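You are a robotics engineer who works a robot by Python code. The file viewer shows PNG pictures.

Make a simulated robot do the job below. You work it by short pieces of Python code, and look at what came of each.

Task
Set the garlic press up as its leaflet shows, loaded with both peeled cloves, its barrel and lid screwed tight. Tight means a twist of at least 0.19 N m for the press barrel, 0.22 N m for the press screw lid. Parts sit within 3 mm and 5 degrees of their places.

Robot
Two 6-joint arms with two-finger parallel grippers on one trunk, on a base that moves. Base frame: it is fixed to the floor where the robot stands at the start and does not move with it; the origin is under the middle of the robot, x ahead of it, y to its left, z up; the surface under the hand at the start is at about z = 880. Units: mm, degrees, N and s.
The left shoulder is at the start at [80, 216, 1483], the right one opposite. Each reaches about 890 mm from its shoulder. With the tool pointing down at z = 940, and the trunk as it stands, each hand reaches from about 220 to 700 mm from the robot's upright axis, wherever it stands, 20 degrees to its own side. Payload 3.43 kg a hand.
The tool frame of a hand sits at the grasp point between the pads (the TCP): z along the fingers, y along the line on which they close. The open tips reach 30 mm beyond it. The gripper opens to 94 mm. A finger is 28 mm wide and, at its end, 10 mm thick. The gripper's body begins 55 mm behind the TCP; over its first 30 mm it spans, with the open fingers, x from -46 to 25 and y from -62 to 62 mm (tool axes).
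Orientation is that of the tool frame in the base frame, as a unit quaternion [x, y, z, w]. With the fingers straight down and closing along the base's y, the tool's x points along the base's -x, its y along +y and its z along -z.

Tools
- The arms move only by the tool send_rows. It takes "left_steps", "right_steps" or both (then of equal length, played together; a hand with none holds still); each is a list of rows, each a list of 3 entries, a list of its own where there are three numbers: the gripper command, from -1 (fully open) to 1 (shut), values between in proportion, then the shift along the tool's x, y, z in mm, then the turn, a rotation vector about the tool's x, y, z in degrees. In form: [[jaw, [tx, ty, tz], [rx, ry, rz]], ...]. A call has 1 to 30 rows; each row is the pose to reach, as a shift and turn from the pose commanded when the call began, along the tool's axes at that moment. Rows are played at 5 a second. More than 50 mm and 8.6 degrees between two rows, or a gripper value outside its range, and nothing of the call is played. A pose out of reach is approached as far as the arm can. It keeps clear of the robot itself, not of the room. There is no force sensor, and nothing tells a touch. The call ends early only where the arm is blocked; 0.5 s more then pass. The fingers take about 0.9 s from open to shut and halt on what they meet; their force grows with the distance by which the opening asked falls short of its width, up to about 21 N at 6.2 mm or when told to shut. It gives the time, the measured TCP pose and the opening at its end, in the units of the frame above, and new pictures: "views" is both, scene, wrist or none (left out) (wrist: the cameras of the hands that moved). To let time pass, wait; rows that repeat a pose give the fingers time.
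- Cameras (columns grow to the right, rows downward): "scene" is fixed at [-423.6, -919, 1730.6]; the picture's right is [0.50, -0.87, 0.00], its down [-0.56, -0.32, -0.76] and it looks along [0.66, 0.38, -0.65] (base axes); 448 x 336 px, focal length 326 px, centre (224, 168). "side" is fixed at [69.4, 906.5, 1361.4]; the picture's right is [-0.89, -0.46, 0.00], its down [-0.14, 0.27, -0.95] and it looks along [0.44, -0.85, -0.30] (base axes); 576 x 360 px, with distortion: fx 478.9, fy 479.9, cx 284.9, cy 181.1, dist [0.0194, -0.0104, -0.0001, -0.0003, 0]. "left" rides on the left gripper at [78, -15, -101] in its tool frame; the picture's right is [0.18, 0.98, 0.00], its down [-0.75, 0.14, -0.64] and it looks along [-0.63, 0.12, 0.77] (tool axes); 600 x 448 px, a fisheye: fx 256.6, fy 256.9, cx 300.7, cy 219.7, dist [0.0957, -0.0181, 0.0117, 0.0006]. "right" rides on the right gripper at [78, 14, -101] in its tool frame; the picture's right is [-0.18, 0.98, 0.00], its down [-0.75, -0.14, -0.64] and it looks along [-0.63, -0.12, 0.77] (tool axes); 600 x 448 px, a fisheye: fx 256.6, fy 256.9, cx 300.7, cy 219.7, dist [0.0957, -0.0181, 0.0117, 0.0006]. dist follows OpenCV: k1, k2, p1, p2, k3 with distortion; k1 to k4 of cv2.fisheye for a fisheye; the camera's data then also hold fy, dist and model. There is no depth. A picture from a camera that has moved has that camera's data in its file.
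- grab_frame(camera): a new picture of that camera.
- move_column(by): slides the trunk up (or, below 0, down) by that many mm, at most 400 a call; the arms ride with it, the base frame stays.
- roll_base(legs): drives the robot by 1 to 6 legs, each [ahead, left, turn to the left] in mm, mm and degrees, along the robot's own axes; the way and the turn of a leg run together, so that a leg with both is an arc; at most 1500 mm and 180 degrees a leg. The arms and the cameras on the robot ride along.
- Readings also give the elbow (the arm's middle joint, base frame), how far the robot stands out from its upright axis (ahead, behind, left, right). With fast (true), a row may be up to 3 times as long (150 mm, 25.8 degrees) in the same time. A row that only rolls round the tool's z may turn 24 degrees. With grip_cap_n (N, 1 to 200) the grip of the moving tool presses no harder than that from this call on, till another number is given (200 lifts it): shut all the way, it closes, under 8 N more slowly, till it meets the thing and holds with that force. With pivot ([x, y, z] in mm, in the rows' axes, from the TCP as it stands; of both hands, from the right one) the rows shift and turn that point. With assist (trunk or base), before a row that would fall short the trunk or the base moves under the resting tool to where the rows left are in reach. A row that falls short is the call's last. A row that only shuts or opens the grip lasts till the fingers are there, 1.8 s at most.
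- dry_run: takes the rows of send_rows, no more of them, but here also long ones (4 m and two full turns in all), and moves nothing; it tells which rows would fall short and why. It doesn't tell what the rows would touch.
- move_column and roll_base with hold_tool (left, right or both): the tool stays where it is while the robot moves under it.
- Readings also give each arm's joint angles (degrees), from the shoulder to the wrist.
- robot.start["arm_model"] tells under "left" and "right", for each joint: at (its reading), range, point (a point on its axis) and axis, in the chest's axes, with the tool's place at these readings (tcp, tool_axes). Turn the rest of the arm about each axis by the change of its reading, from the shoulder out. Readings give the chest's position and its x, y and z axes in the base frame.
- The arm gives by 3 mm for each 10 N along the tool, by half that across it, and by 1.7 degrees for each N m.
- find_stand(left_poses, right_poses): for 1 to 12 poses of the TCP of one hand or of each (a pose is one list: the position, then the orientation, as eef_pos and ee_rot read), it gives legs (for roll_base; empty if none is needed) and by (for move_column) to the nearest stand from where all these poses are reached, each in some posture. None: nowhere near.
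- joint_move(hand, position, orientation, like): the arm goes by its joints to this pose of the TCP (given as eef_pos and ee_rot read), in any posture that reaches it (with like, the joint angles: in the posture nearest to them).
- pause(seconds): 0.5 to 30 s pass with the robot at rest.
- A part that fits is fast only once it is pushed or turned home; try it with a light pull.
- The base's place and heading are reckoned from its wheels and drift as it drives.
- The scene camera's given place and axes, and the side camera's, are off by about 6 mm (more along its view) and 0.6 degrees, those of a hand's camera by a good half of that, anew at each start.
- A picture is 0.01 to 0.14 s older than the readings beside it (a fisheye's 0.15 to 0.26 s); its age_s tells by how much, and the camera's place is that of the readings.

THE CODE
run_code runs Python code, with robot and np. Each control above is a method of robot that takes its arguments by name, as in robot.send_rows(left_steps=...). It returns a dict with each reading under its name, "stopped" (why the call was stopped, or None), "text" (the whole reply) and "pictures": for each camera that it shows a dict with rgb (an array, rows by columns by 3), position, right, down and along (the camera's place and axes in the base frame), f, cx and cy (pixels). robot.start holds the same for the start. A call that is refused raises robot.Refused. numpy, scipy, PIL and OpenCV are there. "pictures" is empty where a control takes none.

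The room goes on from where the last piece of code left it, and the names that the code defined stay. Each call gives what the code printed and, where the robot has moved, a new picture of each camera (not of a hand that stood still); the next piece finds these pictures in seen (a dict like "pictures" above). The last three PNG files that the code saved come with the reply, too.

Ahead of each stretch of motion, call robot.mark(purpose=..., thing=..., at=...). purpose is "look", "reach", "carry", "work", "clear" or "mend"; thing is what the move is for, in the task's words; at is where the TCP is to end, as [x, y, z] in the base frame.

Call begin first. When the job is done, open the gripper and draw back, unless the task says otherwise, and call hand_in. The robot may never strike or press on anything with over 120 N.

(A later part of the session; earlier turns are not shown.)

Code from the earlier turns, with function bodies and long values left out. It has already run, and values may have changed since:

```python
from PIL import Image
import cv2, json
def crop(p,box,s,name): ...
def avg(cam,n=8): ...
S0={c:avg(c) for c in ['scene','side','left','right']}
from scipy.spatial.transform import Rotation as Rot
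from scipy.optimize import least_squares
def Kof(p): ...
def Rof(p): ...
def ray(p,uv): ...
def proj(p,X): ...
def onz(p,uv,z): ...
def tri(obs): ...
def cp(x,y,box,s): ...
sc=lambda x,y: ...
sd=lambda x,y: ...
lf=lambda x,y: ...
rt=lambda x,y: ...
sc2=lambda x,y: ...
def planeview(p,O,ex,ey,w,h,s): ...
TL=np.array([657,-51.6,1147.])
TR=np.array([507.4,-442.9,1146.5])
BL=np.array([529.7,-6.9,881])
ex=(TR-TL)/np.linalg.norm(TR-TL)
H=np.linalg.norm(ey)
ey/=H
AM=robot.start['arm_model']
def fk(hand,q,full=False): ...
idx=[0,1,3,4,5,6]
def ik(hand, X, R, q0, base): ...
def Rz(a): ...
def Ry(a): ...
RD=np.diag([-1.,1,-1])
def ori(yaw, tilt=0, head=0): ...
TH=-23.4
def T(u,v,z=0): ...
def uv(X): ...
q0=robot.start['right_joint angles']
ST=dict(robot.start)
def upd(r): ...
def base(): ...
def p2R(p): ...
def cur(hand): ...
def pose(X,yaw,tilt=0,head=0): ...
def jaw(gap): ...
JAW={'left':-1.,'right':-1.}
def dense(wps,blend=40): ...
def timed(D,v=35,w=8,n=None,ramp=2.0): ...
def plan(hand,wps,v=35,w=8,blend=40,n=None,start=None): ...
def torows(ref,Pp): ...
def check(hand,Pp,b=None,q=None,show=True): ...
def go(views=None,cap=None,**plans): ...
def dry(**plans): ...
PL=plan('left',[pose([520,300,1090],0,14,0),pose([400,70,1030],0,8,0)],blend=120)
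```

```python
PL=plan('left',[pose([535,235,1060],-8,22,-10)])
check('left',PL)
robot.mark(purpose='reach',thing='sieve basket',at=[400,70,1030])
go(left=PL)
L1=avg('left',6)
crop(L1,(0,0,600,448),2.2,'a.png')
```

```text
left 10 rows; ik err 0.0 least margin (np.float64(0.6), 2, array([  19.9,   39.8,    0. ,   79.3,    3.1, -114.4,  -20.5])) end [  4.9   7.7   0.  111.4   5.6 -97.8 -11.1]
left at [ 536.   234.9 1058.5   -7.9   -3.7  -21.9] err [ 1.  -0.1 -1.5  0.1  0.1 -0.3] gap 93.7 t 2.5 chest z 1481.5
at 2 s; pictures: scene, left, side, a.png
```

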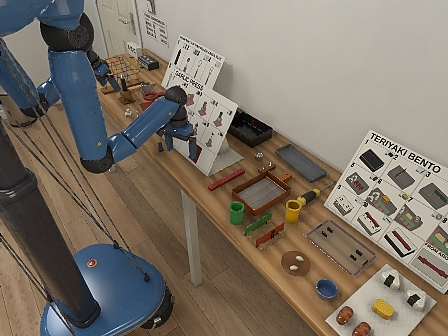

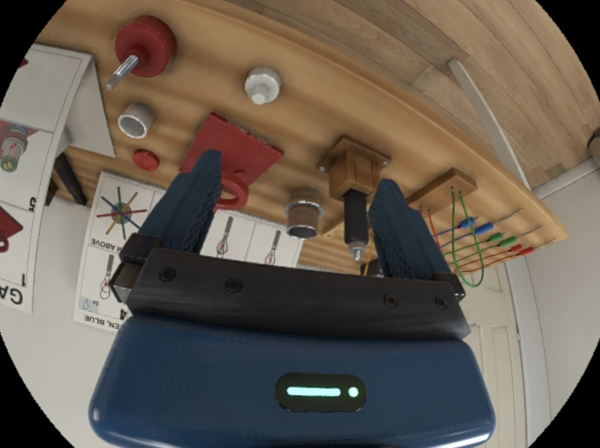

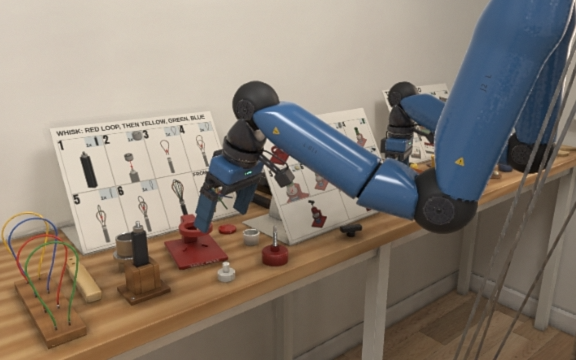

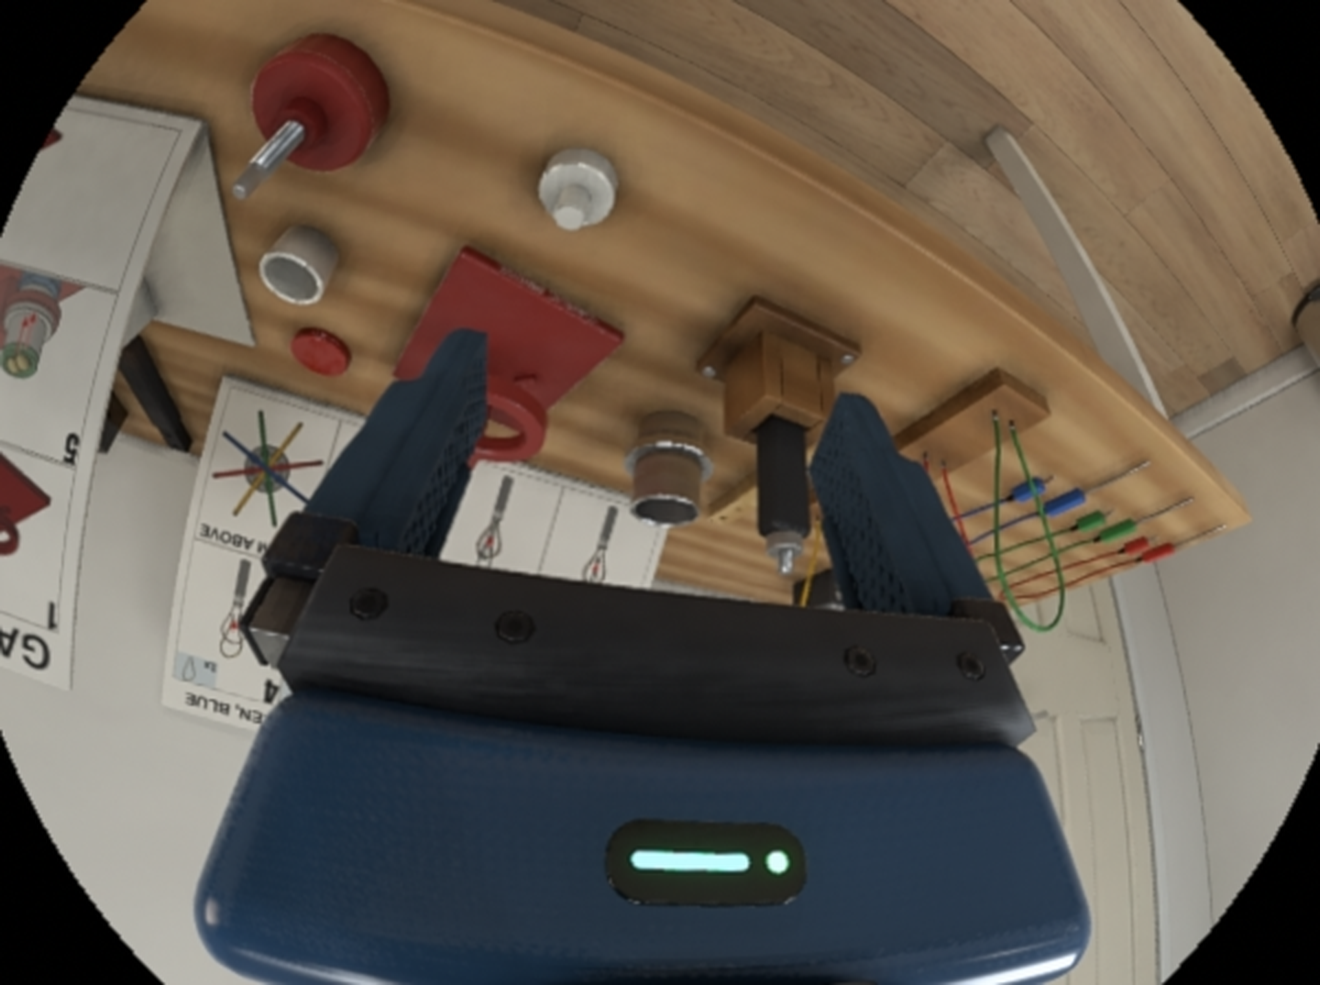

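```python
def snap(cam,n=6):
    p=avg(cam,n)
    if cam in('left','right'):
        p['X']=np.array(ST[cam+'_eef_pos']);p['R']=Rot.from_quat(ST[cam+'_ee_rot']).as_matrix();p['gap']=ST[cam+'_finger_gap'];p['hand']=cam
    return p
def tag(p,cam,st):
    p['X']=np.array(st[cam+'_eef_pos']);p['R']=Rot.from_quat(st[cam+'_ee_rot']).as_matrix();p['gap']=st[cam+'_finger_gap'];p['hand']=cam
tag(S0['left'],'left',robot.start);tag(S0['right'],'right',robot.start);tag(L1,'left',ST)
PL=plan('left',[pose([400,70,1020],0,5,0)])
check('left',PL)
go(left=PL)
L2=snap('left'); SD1=snap('side')
for p in [S0['left'],L1,L2,S0['right']]:
    print(np.round(p['R'].T@(p['position']-p['X']),2),np.round(Rof(p)@p['R'],4).tolist())
crop(L2,(0,0,600,448),2.2,'a.png')
Image.fromarray(planeview(L2,TL-ex*15-ey*10,ex,ey,450,325,3)).save('b.png')
print(robot.grab_frame(camera='left').keys())
```

```text
left 9 rows; ik err 0.0 least margin (np.float64(3.7), 8, array([ -25.8,   -0.6,    0. ,  116.4,   -2.3, -111.3,   24.9])) end [ -25.8   -0.6    0.   116.4   -2.3 -111.3   24.9]
left at [ 399.3   70.1 1021.7   -0.1    0.1   -5. ] err [-0.7  0.1  1.7 -0.1  0.1 -0. ] gap 93.7 t 4.7 chest z 1481.5
[  76.7  -12.9 -102.5] [[0.1841, 0.9829, -0.0026], [-0.7516, 0.1391, -0.6448], [-0.6334, 0.1207, 0.7644]]
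[  77.9  -12.2 -100.9] [[0.1869, 0.9824, -0.0014], [-0.7538, 0.1423, -0.6415], [-0.6299, 0.121, 0.7671]]
[ 78.1 -12.3 -99.2] [[0.1822, 0.9833, -0.0002], [-0.7538, 0.1396, -0.6421], [-0.6313, 0.1171, 0.7667]]
[  77.5   14.7 -101.4] [[-0.1838, 0.983, -0.003], [-0.7537, -0.1429, -0.6415], [-0.6311, -0.1155, 0.7671]]
dict_keys(['stopped', 'text', 'taken', 'pictures'])
at 5 s; pictures: scene, left, side, a.png, b.png
```

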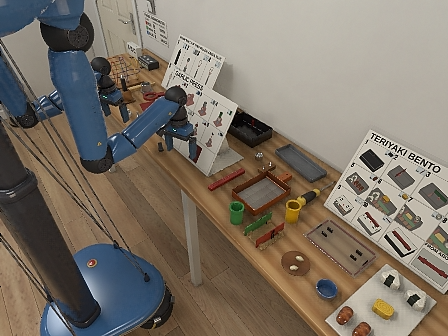

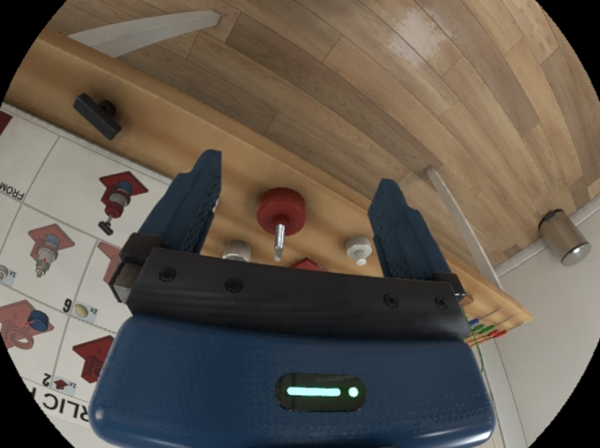

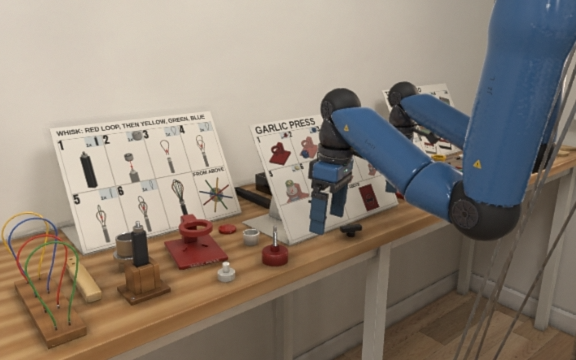

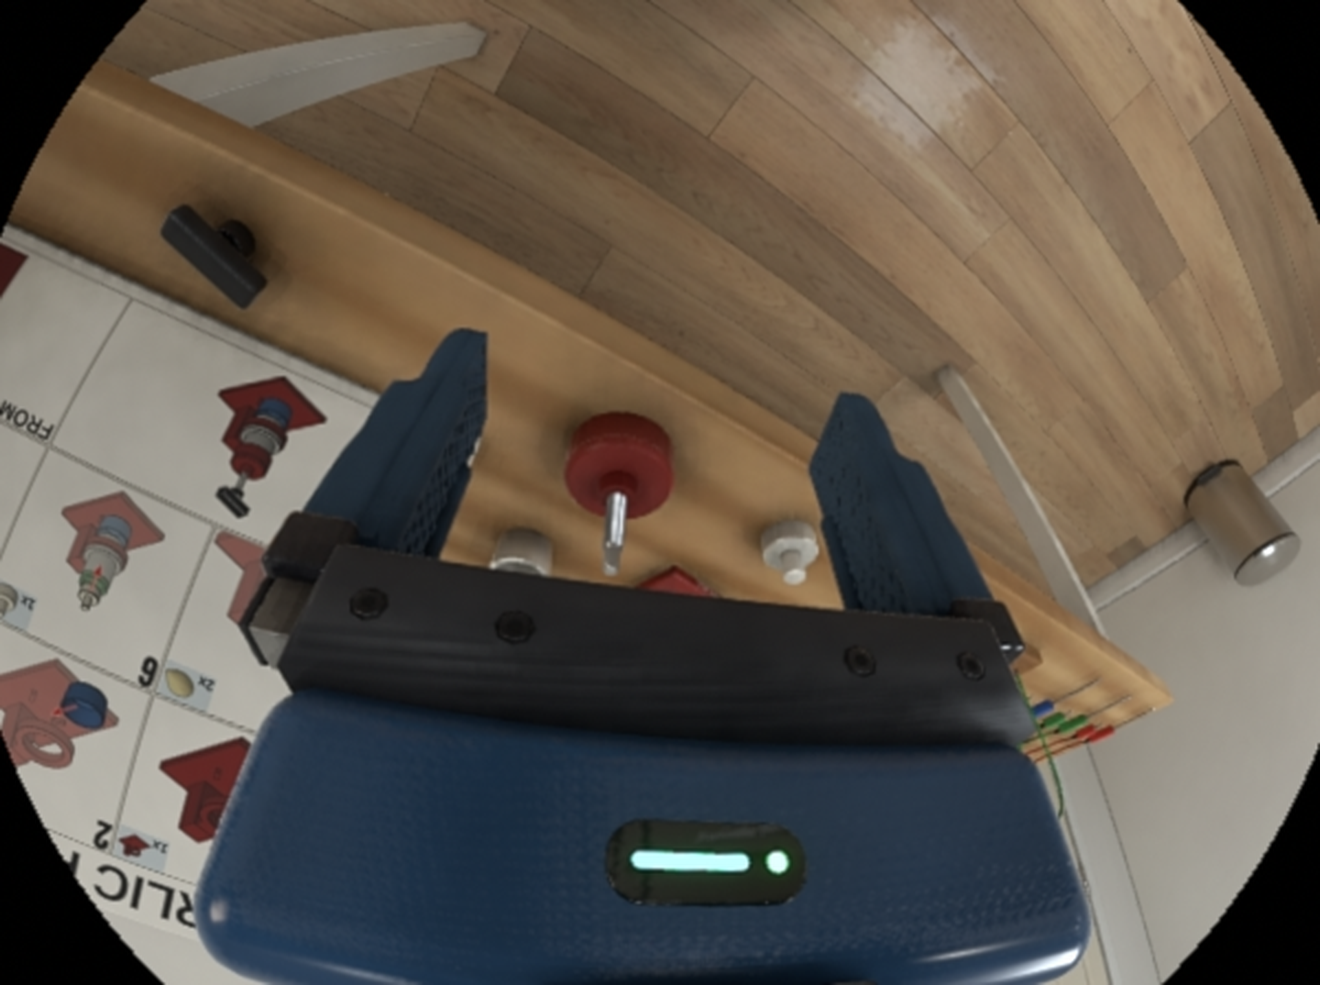

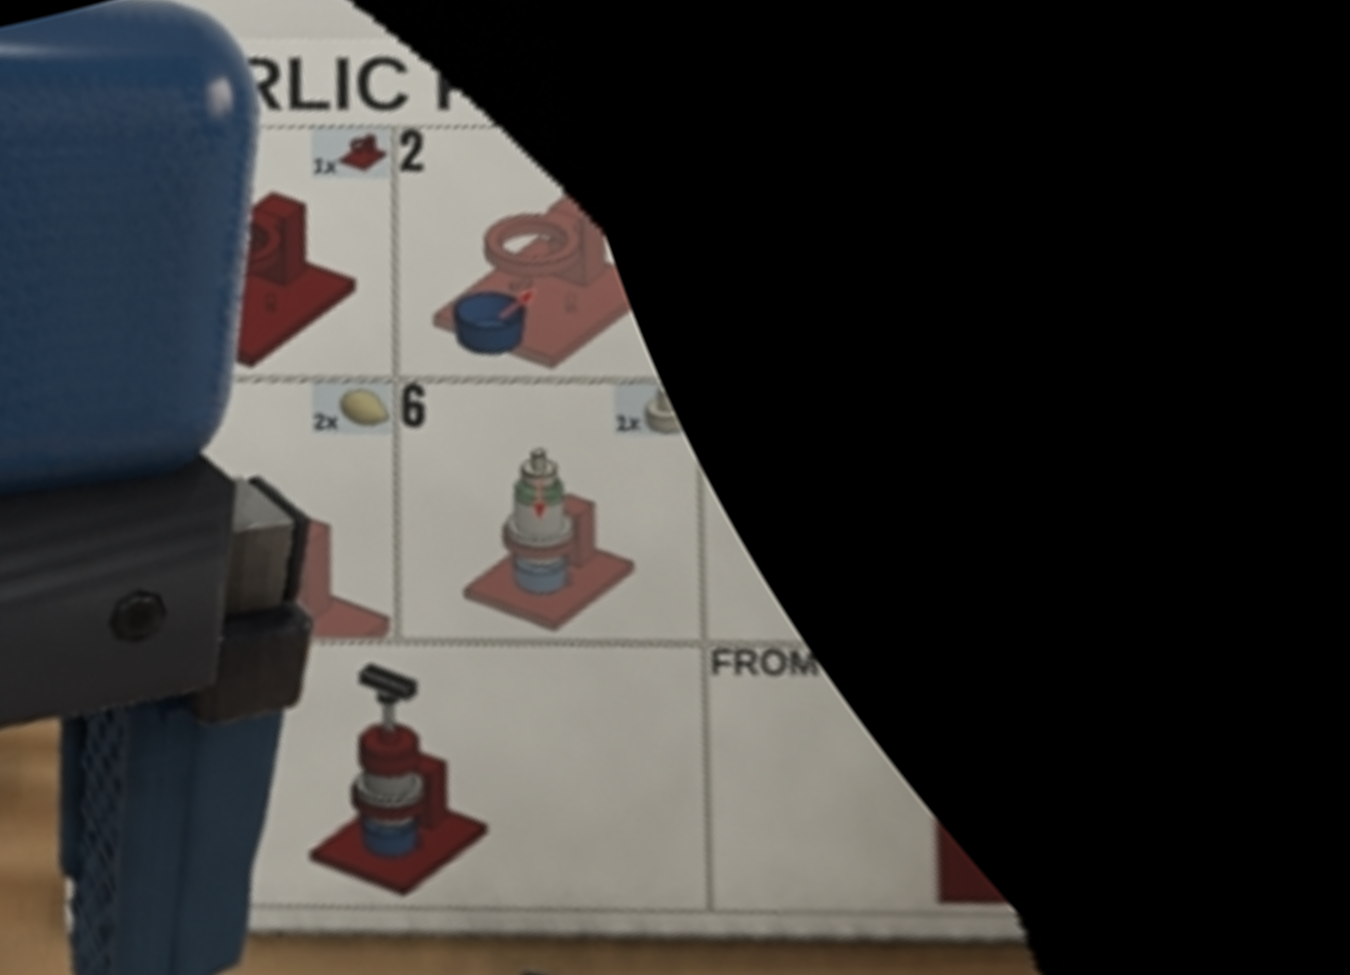

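```python
def circ(c,r,n=90,R=None):
    a=np.linspace(0,2*np.pi,n); P_=np.c_[r*np.cos(a),r*np.sin(a),0*a]
    if R is not None: P_=P_@R.T
    return P_+np.array(c,float)
def view(p,X,half,s=None,curves=(),name=None,gain=1.0,size=640):
    c=proj(p,X) if len(X)==3 else np.array(X,float)
    s=s or size/(2*half); x0,y0=c[0]-half,c[1]-half
    M=np.array([[s,0,-x0*s],[0,s,-y0*s]])
    im=cv2.warpAffine(p['rgb'],M,(int(2*half*s),int(2*half*s)),flags=cv2.INTER_CUBIC)
    if gain!=1: im=np.clip(255*(im/255.)**(1/gain),0,255).astype(np.uint8)
    cols=[(0,255,0),(255,255,0),(0,255,255),(255,0,255),(255,128,0),(255,255,255)]
    for i,cv in enumerate(curves):
        q=(proj(p,cv).reshape(-1,2)-[x0,y0])*s
        for a in q: cv2.circle(im,(int(a[0]*16),int(a[1]*16)),16,cols[i%6],-1,cv2.LINE_AA,4)
    step=10 if half<70 else 20
    for x in range(int(np.ceil(x0/step))*step,int(x0+2*half),step):
        cv2.line(im,(int((x-x0)*s),0),(int((x-x0)*s),8),(255,255,255),1); cv2.putText(im,str(x),(int((x-x0)*s)-12,20),0,.38,(255,255,255),1,cv2.LINE_AA)
    for y in range(int(np.ceil(y0/step))*step,int(y0+2*half),step):
        cv2.line(im,(0,int((y-y0)*s)),(8,int((y-y0)*s)),(255,255,255),1); cv2.putText(im,str(y),(10,int((y-y0)*s)+4),0,.38,(255,255,255),1,cv2.LINE_AA)
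    if name: Image.fromarray(im).save(name)
    return im
def sheet(ims,name,cols=2):
    h=max(i.shape[0] for i in ims);w=max(i.shape[1] for i in ims);rows=(len(ims)+cols-1)//cols
    o=np.zeros((rows*h,cols*w,3),np.uint8)
    for k,i in enumerate(ims): o[k//cols*h:k//cols*h+i.shape[0],k%cols*w:k%cols*w+i.shape[1]]=i
    Image.fromarray(o).save(name)
def line(a,b,n=20): return np.linspace(np.array(a,float),np.array(b,float),n)
L0=S0['left']
l1=lambda x,y:cp(x,y,(0,0),2.2)
for n,a,b in [('FR',lf(412,229),l1(467,247)),('FL',lf(628,407),l1(624,337)),('plunger',lf(515,104),l1(570,217)),('barrel top',lf(658,757),l1(665,509)),('whisk',lf(692,600),l1(786,570)),('screw',lf(996,430),l1(848,358)),('red disc',lf(190,473),l1(321,354))]:
    print(n,tri([(L0,a),(L1,b)]))
print('spindle',tri([(L1,l1(240,191)),(L2,l1(611,569))]),'plunger',tri([(L1,l1(570,217)),(L2,l1(794,576))]))
rc=[687,135.6,956]
cv=[circ(rc,33),circ(rc,22),circ([687,135.6,944],33)]
sheet([view(L0,[700,135,920],60,curves=cv),view(L1,[690,135,920],60,curves=cv),view(SD1,[690,135,920],42,curves=cv),view(L1,[775,247,920],35)],'a.png')
```

```text
FR (array([618.6, 120.1, 884.1]), array([0.1, 0.1]))
FL (array([681.8, 205.7, 885.5]), array([0.5, 0.5]))
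plunger (array([577.9, 186.3, 910.8]), array([0.2, 0.2]))
barrel top (array([785. , 239.4, 949.2]), array([0.1, 0.1]))
whisk (array([ 690.6,  302.7, 1023.2]), array([0.2, 0.2]))
screw (array([678.7, 343.5, 887.7]), array([0.2, 0.2]))
red disc (array([709.7, -15.8, 888.5]), array([0.1, 0.1]))
spindle (array([526.5,  70. , 958.1]), array([1., 1.])) plunger (array([578.1, 186.3, 909.6]), array([0.8, 0.8]))
at 5 s; pictures: a.png
```

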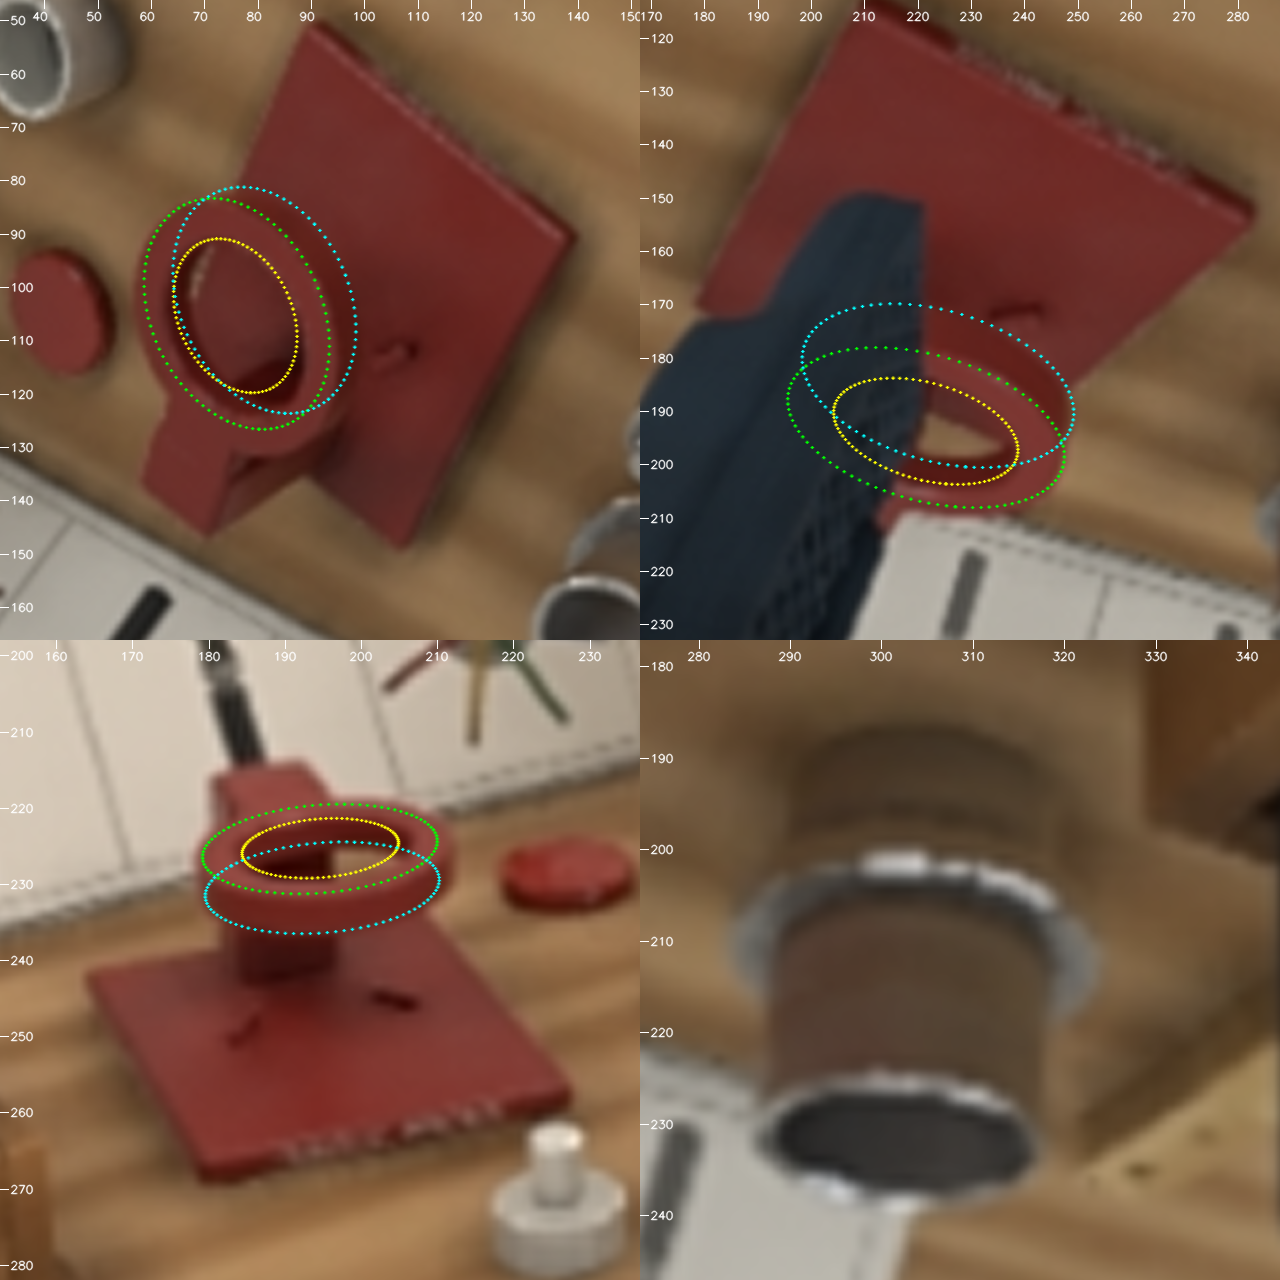

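```python
def drive(u,v,head=TH):
    x,y,h=ST['robot x, y, heading']; ph=head-h; d=Rz(-h)@(T(u,v)-[x,y,0])
    k=1 if abs(ph)<1e-6 else np.radians(ph/2)/np.sin(np.radians(ph/2))
    d=Rz(-ph/2)@d*k
    r=upd(robot.roll_base(legs=[[float(d[0]),float(d[1]),float(ph)]])); print(d,ph); print(r['text']); return r
robot.mark(purpose='reach',thing='catch cup',at=T(353,-775,1000).tolist())
drive(0,-480)
L3=snap('left');R3=snap('right');SC3=snap('scene')
crop(L3,(0,0,600,448),2.2,'a.png');crop(R3,(0,0,600,448),2.2,'b.png')
```

```text
[ -98.9 -473.9    0. ] -23.599999999999998
time_s: 8.8
left_eef_pos: [207.3, -523.6, 1021.4]
left_ee_rot: [0.204, 0.978, -0.009, 0.043]
left_finger_gap: 93.7
left_joint angles: [-25.7, -0.7, 0.0, 116.6, -2.3, -111.3, 24.5]
left_elbow: [-12.5, -286.0, 1121.0]
right_eef_pos: [19.9, -841.5, 1000.0]
right_ee_rot: [0.202, 0.979, 0.0, 0.0]
right_finger_gap: 93.8
right_joint angles: [16.3, -9.5, 0.0, 121.8, -0.1, -112.2, -16.3]
right_elbow: [-216.5, -644.5, 1119.5]
trunk travel left (down, up): [-814.0, 26.0]
robot x, y, heading: [-184.8, -426.6, -23.1]
stands out: [440.0, 396.0, 317.0, 363.0]
chest position: [-188.4, -430.8, 1482.0]
chest axes: [[0.9183, -0.3959, 0.0001], [0.3959, 0.9183, 0.0009], [-0.0004, -0.0008, 1.0]]
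at 9 s; pictures: scene, right, left, side, a.png, b.png
```

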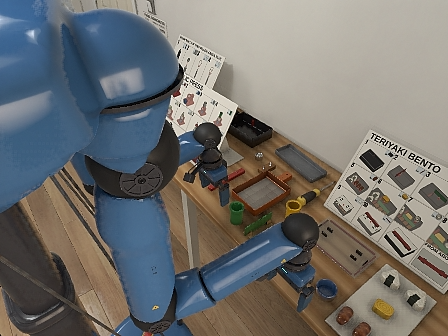

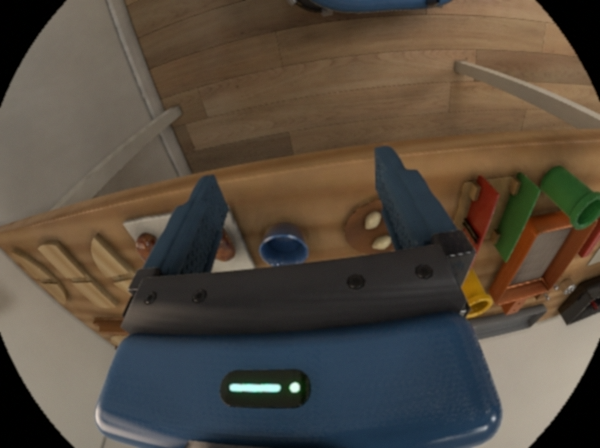

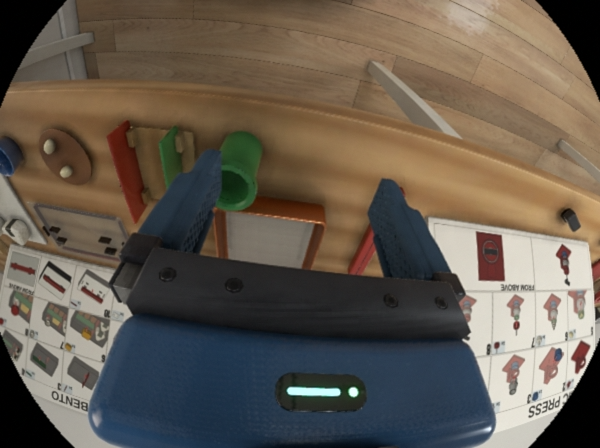

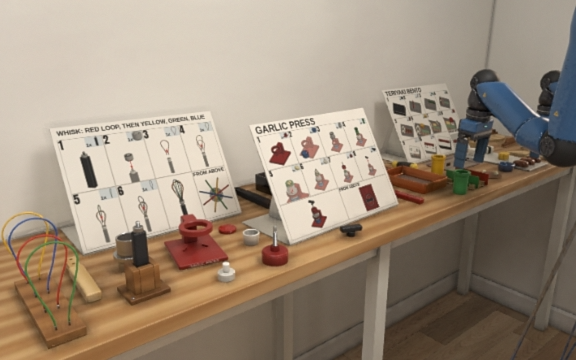

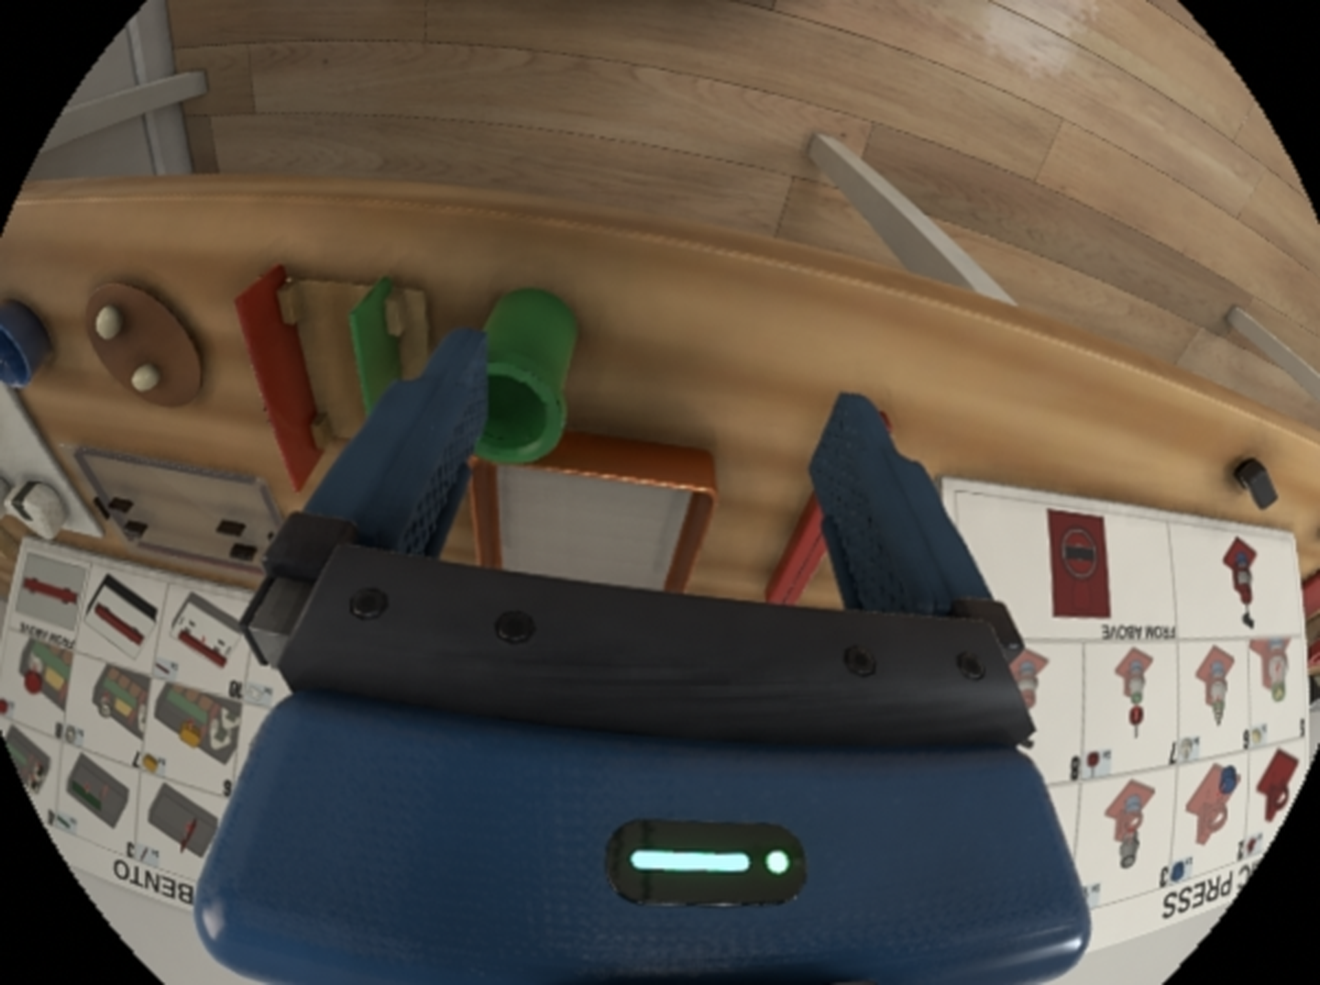

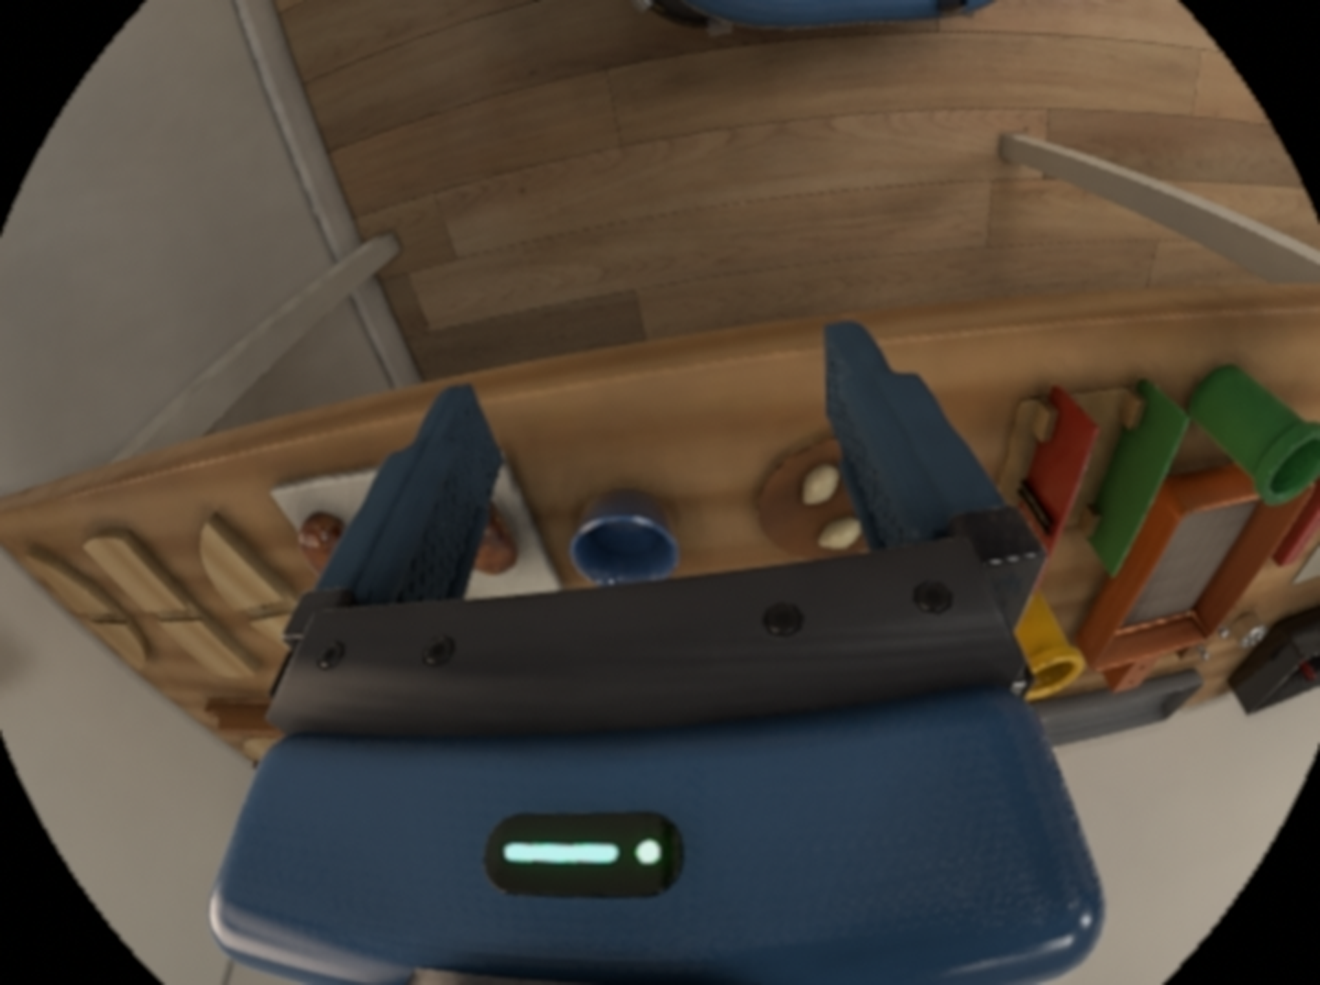

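```python
for n,a,b in [('clove near',l1(108,322),l1(820,484)),('clove far',l1(145,378),l1(840,534)),('red div',l1(281,267),l1(1057,388)),('red div2',l1(237,297),l1(1096,428)),('green div',l1(386,279),l1(1146,381)),('basket top',l1(516,412),l1(1296,462)),('leg',l1(818,134),l1(1003,136))]:
    print(n,tri([(L3,a),(R3,b)]))
print(onz(R3,l1(625,548),906), onz(L3,l1(516,412),945),onz(L3,l1(532,327),880))
cupc=onz(R3,l1(625,548),906); bk=onz(L3,l1(516,412),945)
def cyl(c,r,z0,z1): return [circ([c[0],c[1],z1],r),circ([c[0],c[1],z0],r)]
sheet([view(R3,cupc,40,curves=cyl(cupc,26,880,906)),view(L3,cupc,40,curves=cyl(cupc,26,880,906)),view(L3,bk-[0,0,25],55,curves=[circ(bk,22),circ([bk[0],bk[1],880],19)]),view(R3,bk-[0,0,25],55,curves=[circ(bk,22),circ([bk[0],bk[1],880],19)])],'a.png')
Image.fromarray(planeview(L3,TL-ex*15-ey*10,ex,ey,450,325,3)).save('b.png')
```

```text
clove near (array([ 146.5, -831.9,  887.3]), array([2., 2.]))
clove far (array([ 186.4, -836.7,  887. ]), array([2., 2.]))
red div (array([ 163.9, -702.1,  881.2]), array([1.4, 1.4]))
red div2 (array([ 161.7, -702.1,  917.3]), array([0.6, 0.6]))
green div (array([ 187.3, -650.8,  882.9]), array([1.3, 1.3]))
basket top (array([ 237. , -591.1,  939.1]), array([1.3, 1.3]))
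leg (array([ 376. , -274.2,  -33. ]), array([3.8, 3.8]))
[ 111.2 -925.8  906. ] [ 234.4 -589.   945. ] [ 232.4 -595.   880. ]
at 9 s; pictures: a.png, b.png
```

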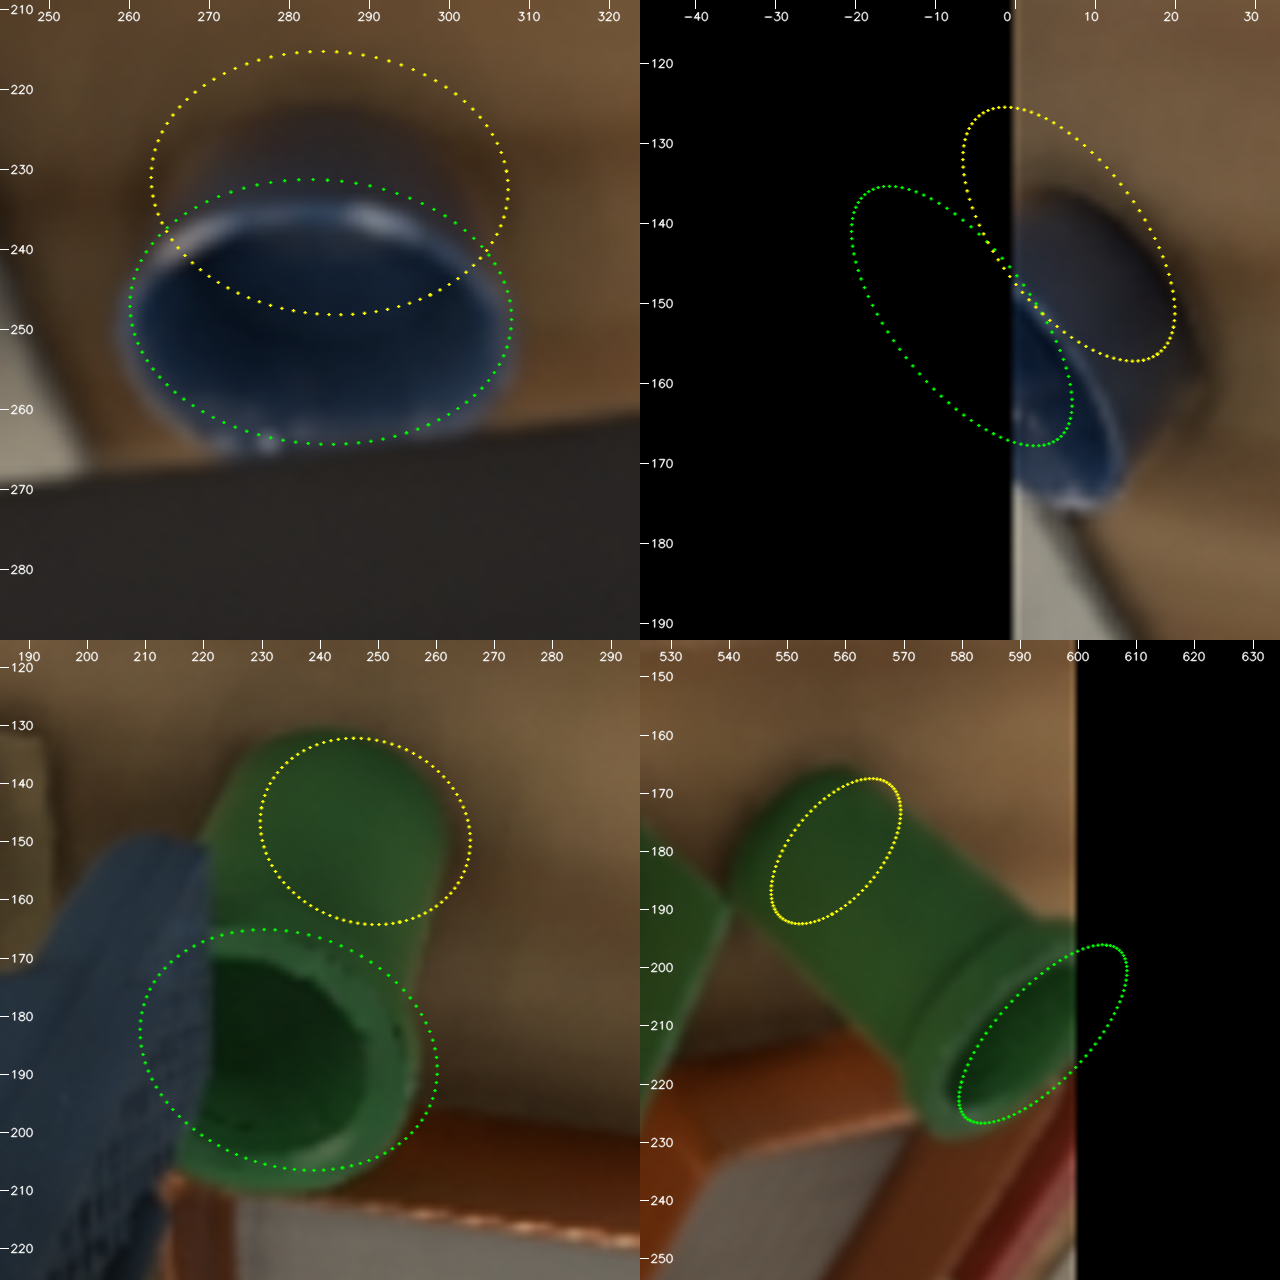

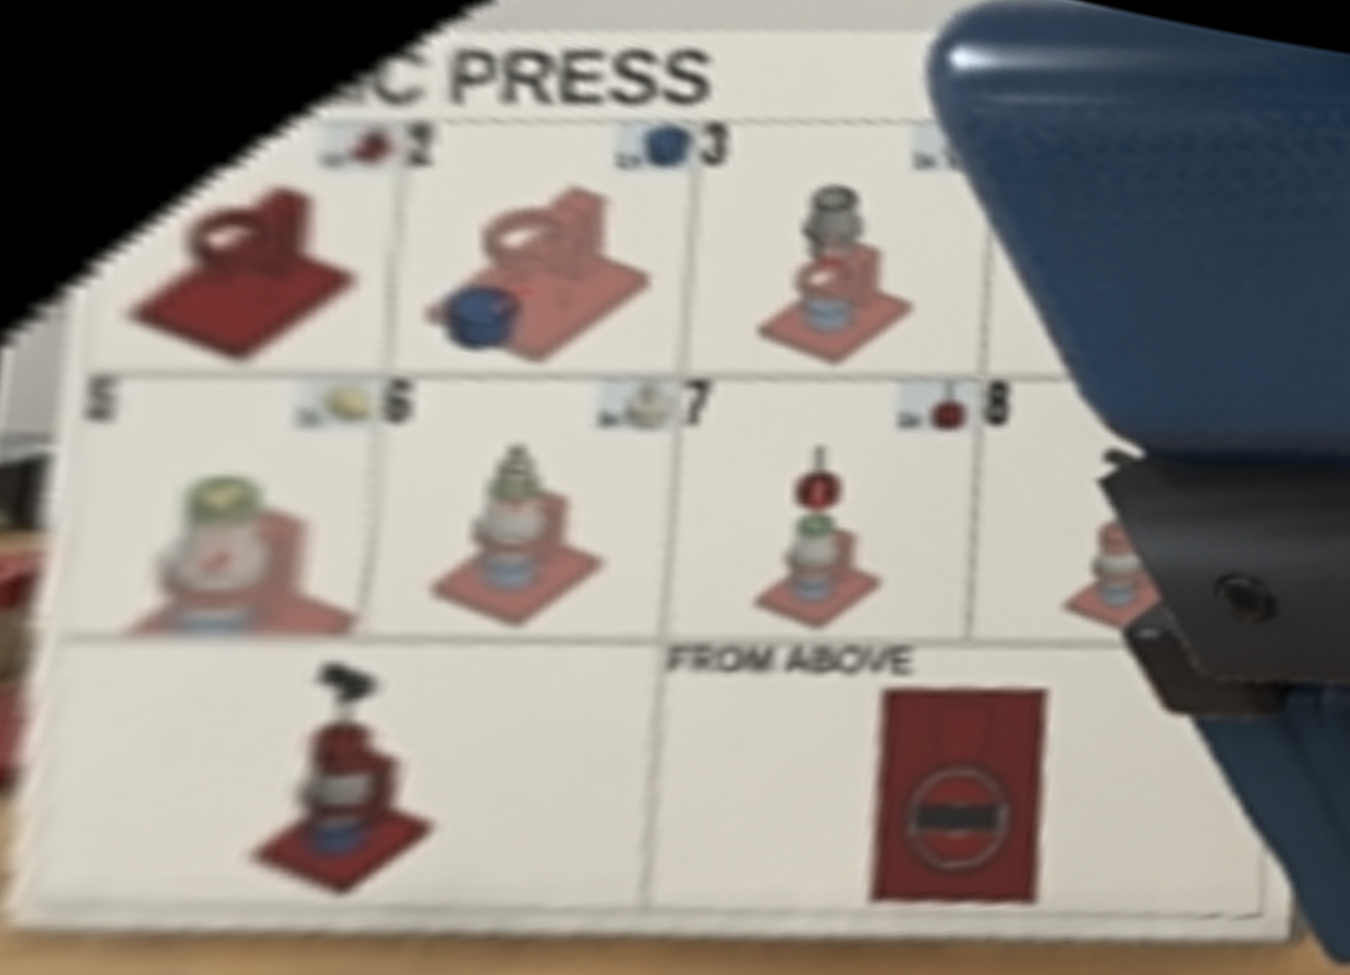

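```python
np.set_printoptions(precision=2)
for p in [S0['left'],L1,L2,L3,S0['right'],R3]:
    print(p['hand'],np.round(p['R'].T@(p['position']-p['X']),2),np.round(Rof(p)@p['R'],4).tolist())
def ortho(M):
    U,_,Vt=np.linalg.svd(M); return U@Vt
NOM={'left':(np.array([77.7,-13.5,-101.]),ortho(np.mean([Rof(p)@p['R'] for p in [S0['left'],L1,L2,L3]],0))),
     'right':(np.array([77.7,14.3,-101.]),ortho(np.mean([Rof(p)@p['R'] for p in [S0['right'],R3]],0)))}
def toolcam(p,M=None):
    t,R=(M or NOM)[p['hand']]; q=dict(p); q['position']=t; q['right'],q['down'],q['along']=R; return q
def fing(g,sg):
    y=sg*g/2
    return np.vstack([line([14,y,-40],[14,y,30],35),line([14,y,30],[-14,y,30],14),line([-14,y,30],[-14,y,-40],35),line([14,y,30],[14,y+sg*10,30],6)])
sheet([view(toolcam(p),[0,sg*50,5],55,curves=[fing(93.7,sg)],gain=1.8) for p in (L2,R3) for sg in(-1,1)],'a.png')
```

```text
left [  76.71  -12.91 -102.52] [[0.1841, 0.9829, -0.0026], [-0.7516, 0.1391, -0.6448], [-0.6334, 0.1207, 0.7644]]
left [  77.87  -12.21 -100.94] [[0.1869, 0.9824, -0.0014], [-0.7538, 0.1423, -0.6415], [-0.6299, 0.121, 0.7671]]
left [ 78.06 -12.27 -99.17] [[0.1822, 0.9833, -0.0002], [-0.7538, 0.1396, -0.6421], [-0.6313, 0.1171, 0.7667]]
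left [ 79.41 -15.42 -99.85] [[0.1841, 0.9829, -0.0011], [-0.7535, 0.1403, -0.6422], [-0.6312, 0.1191, 0.7665]]
right [  77.5    14.69 -101.36] [[-0.1838, 0.983, -0.003], [-0.7537, -0.1429, -0.6415], [-0.6311, -0.1155, 0.7671]]
right [ 78.7   14.32 -99.2 ] [[-0.184, 0.983, 0.001], [-0.7543, -0.1405, -0.6413], [-0.6303, -0.1187, 0.7672]]
at 9 s; pictures: a.png
```

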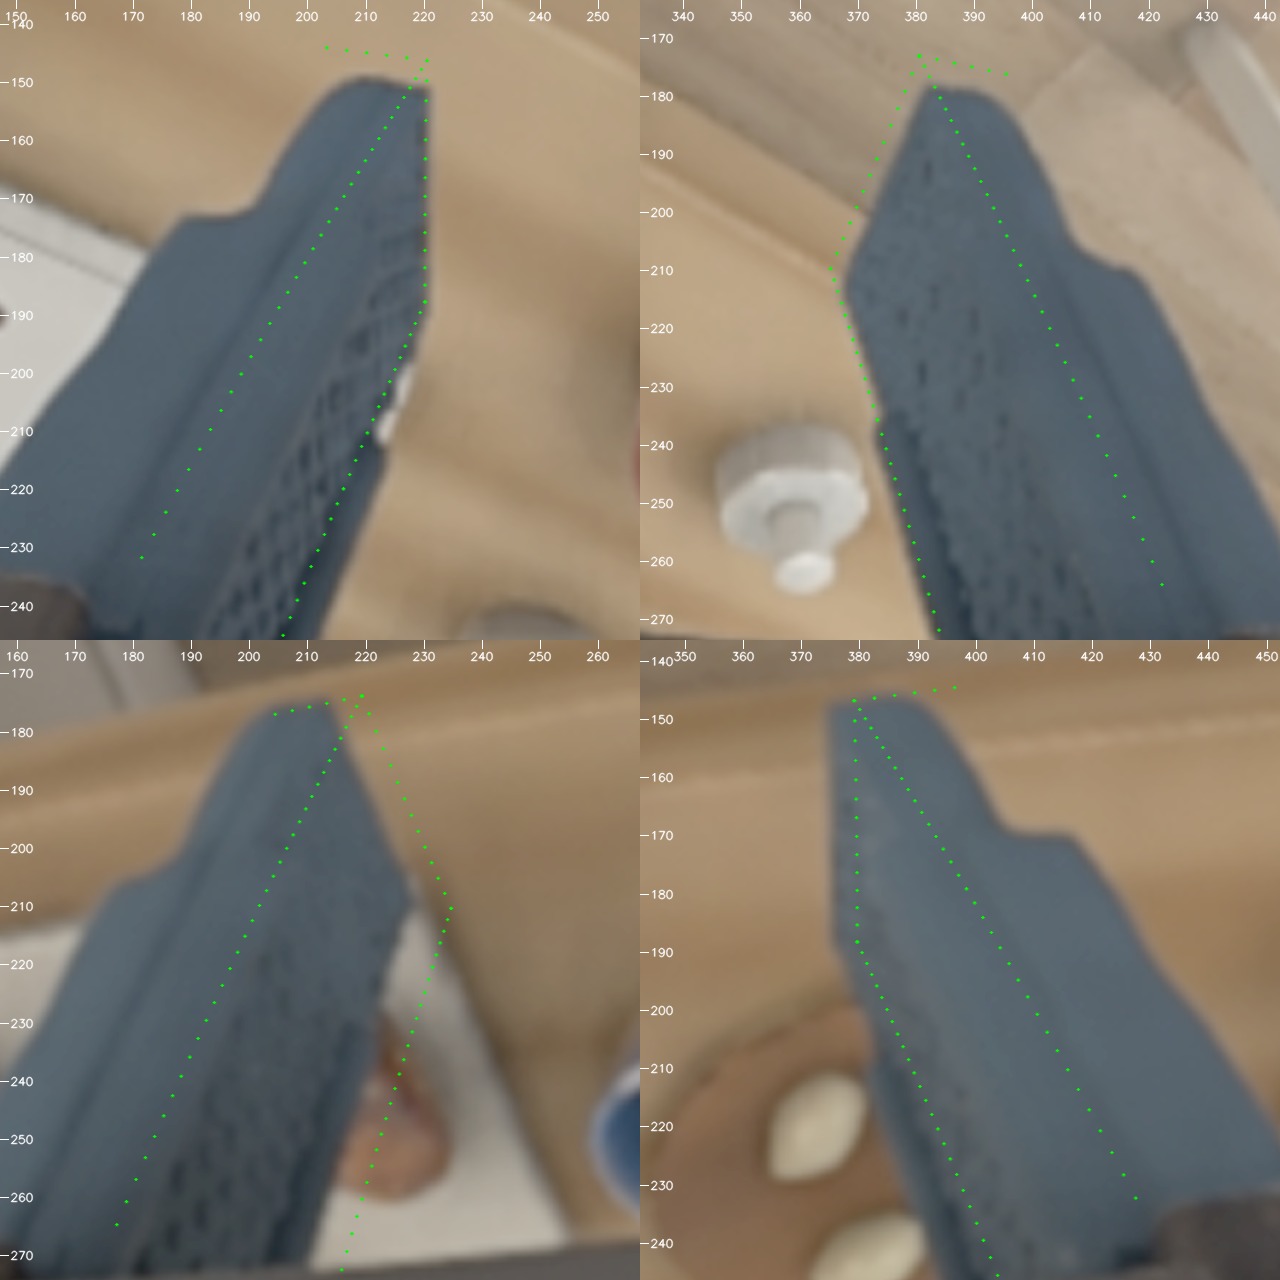

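```python
def blob(p,c,r,dark=True):
    g=p['rgb'].astype(float).mean(2); c=np.array(c,float)
    for _ in range(6):
        ys,xs=np.mgrid[int(c[1]-r-2):int(c[1]+r+3),int(c[0]-r-2):int(c[0]+r+3)]
        d=np.hypot(xs-c[0],ys-c[1]); v=g[ys,xs]; bg=np.median(v[(d>r-1)&(d<r+1.5)])
        w=np.clip((bg-v) if dark else (v-bg),0,None)*(d<r); w=np.minimum(w,w.max()*.5); c=np.array([(w*xs).sum(),(w*ys).sum()])/w.sum()
    return c
GF={'left':dict(tip=[(221.2,150.8),(221.0,189.0),(381.8,178.2),(367.3,212.5)],scr=[blob(L2,l1(*a),r) for a,r in [((368,603),11),((514,626),11),((859,661),9.5),((971,665),9)]],led=blob(L2,l1(777,862),8,False)),
    'right':dict(tip=[(213.8,174.2),(228.2,209.5),(374.6,147.6),(375.4,187.3)],scr=[blob(R3,l1(*a),r) for a,r in [((330,654),9),((437,650),9.5),((782,619),11),((932,597),11)]],led=blob(R3,l1(649,852),8,False))}
print(GF)
def mk(z): return {h:(NOM[h][0]+z[6*i:6*i+3],NOM[h][1]@Rot.from_rotvec(z[6*i+3:6*i+6],degrees=True).as_matrix().T) for i,h in enumerate(['left','right'])}
def gres(z):
    M=mk(z); w,zt,sx,sz,y1,y2,lx,ly,lz,g=z[12:22]; r=[]
    tips=[[w,-g,zt],[-w,-g,zt],[w,g,zt],[-w,g,zt]]; scr=[[sx,-y2,sz],[sx,-y1,sz],[sx,y1,sz],[sx,y2,sz]]
    for h,p in(('left',L2),('right',R3)):
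        c=toolcam(p,M); r+=list(((proj(c,tips)-GF[h]['tip'])/.5).ravel())+list(((proj(c,scr)-GF[h]['scr'])/.4).ravel())+list((proj(c,[lx,ly,lz])-GF[h]['led'])/.3)
    r+=list(z[0:3]/2.5)+list(z[3:6]/.25)+list(z[6:9]/2.5)+list(z[9:12]/.25)+[(w-13.7)/.7,(zt-30)/.5,(g-46.9)/.2]
    return np.array(r)
z0=np.r_[np.zeros(12),14,30,22,-62,25,50,30,0,-100,46.9]
sG=least_squares(gres,z0); print(sG.x,'\n',sG.fun); print(np.sqrt(np.diag(np.linalg.inv(sG.jac.T@sG.jac))))
MT=mk(sG.x)
```

```text
{'left': {'tip': [(221.2, 150.8), (221.0, 189.0), (381.8, 178.2), (367.3, 212.5)], 'scr': [array([167.55, 273.14]), array([233.95, 284.48]), array([389.81, 300.24]), array([440.23, 301.51])], 'led': array([352.95, 391.56])}, 'right': {'tip': [(213.8, 174.2), (228.2, 209.5), (374.6, 147.6), (375.4, 187.3)], 'scr': [array([151.97, 296.16]), array([200.59, 296.49]), array([355.6 , 281.01]), array([423.61, 270.23])], 'led': array([294.22, 387.04])}}
[  0.38  -1.29   1.52   0.04   0.25  -0.18  -0.79   3.01   1.35   0.13  -0.2   -0.17  13.17  29.89  22.62 -61.15  21.48  39.24  24.44   6.37 -86.44  46.96] 
 [ 0.29 -0.55 -0.35  1.35  0.51 -0.67  0.09 -0.68 -0.02  0.75  0.26 -0.85 -0.05 -1.21 -0.5   1.15  0.    0.26 -0.11  1.04  0.93 -0.69  0.    0.3  -0.1  -0.26
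 -0.88  3.03  0.14 -2.9   0.39 -0.59 -0.07  0.92 -0.01 -0.25  0.15 -0.52  0.61  0.18  1.01 -0.73 -0.32  1.2   0.54  0.5  -0.81 -0.69 -0.75 -0.23  0.29]
[0.54 0.38 0.76 0.11 0.18 0.13 0.54 0.43 0.76 0.12 0.18 0.14 0.13 0.48 0.82 0.82 0.32 0.57 1.02 0.14 0.73 0.19]
at 9 s; pictures: none, as the robot has not moved
```

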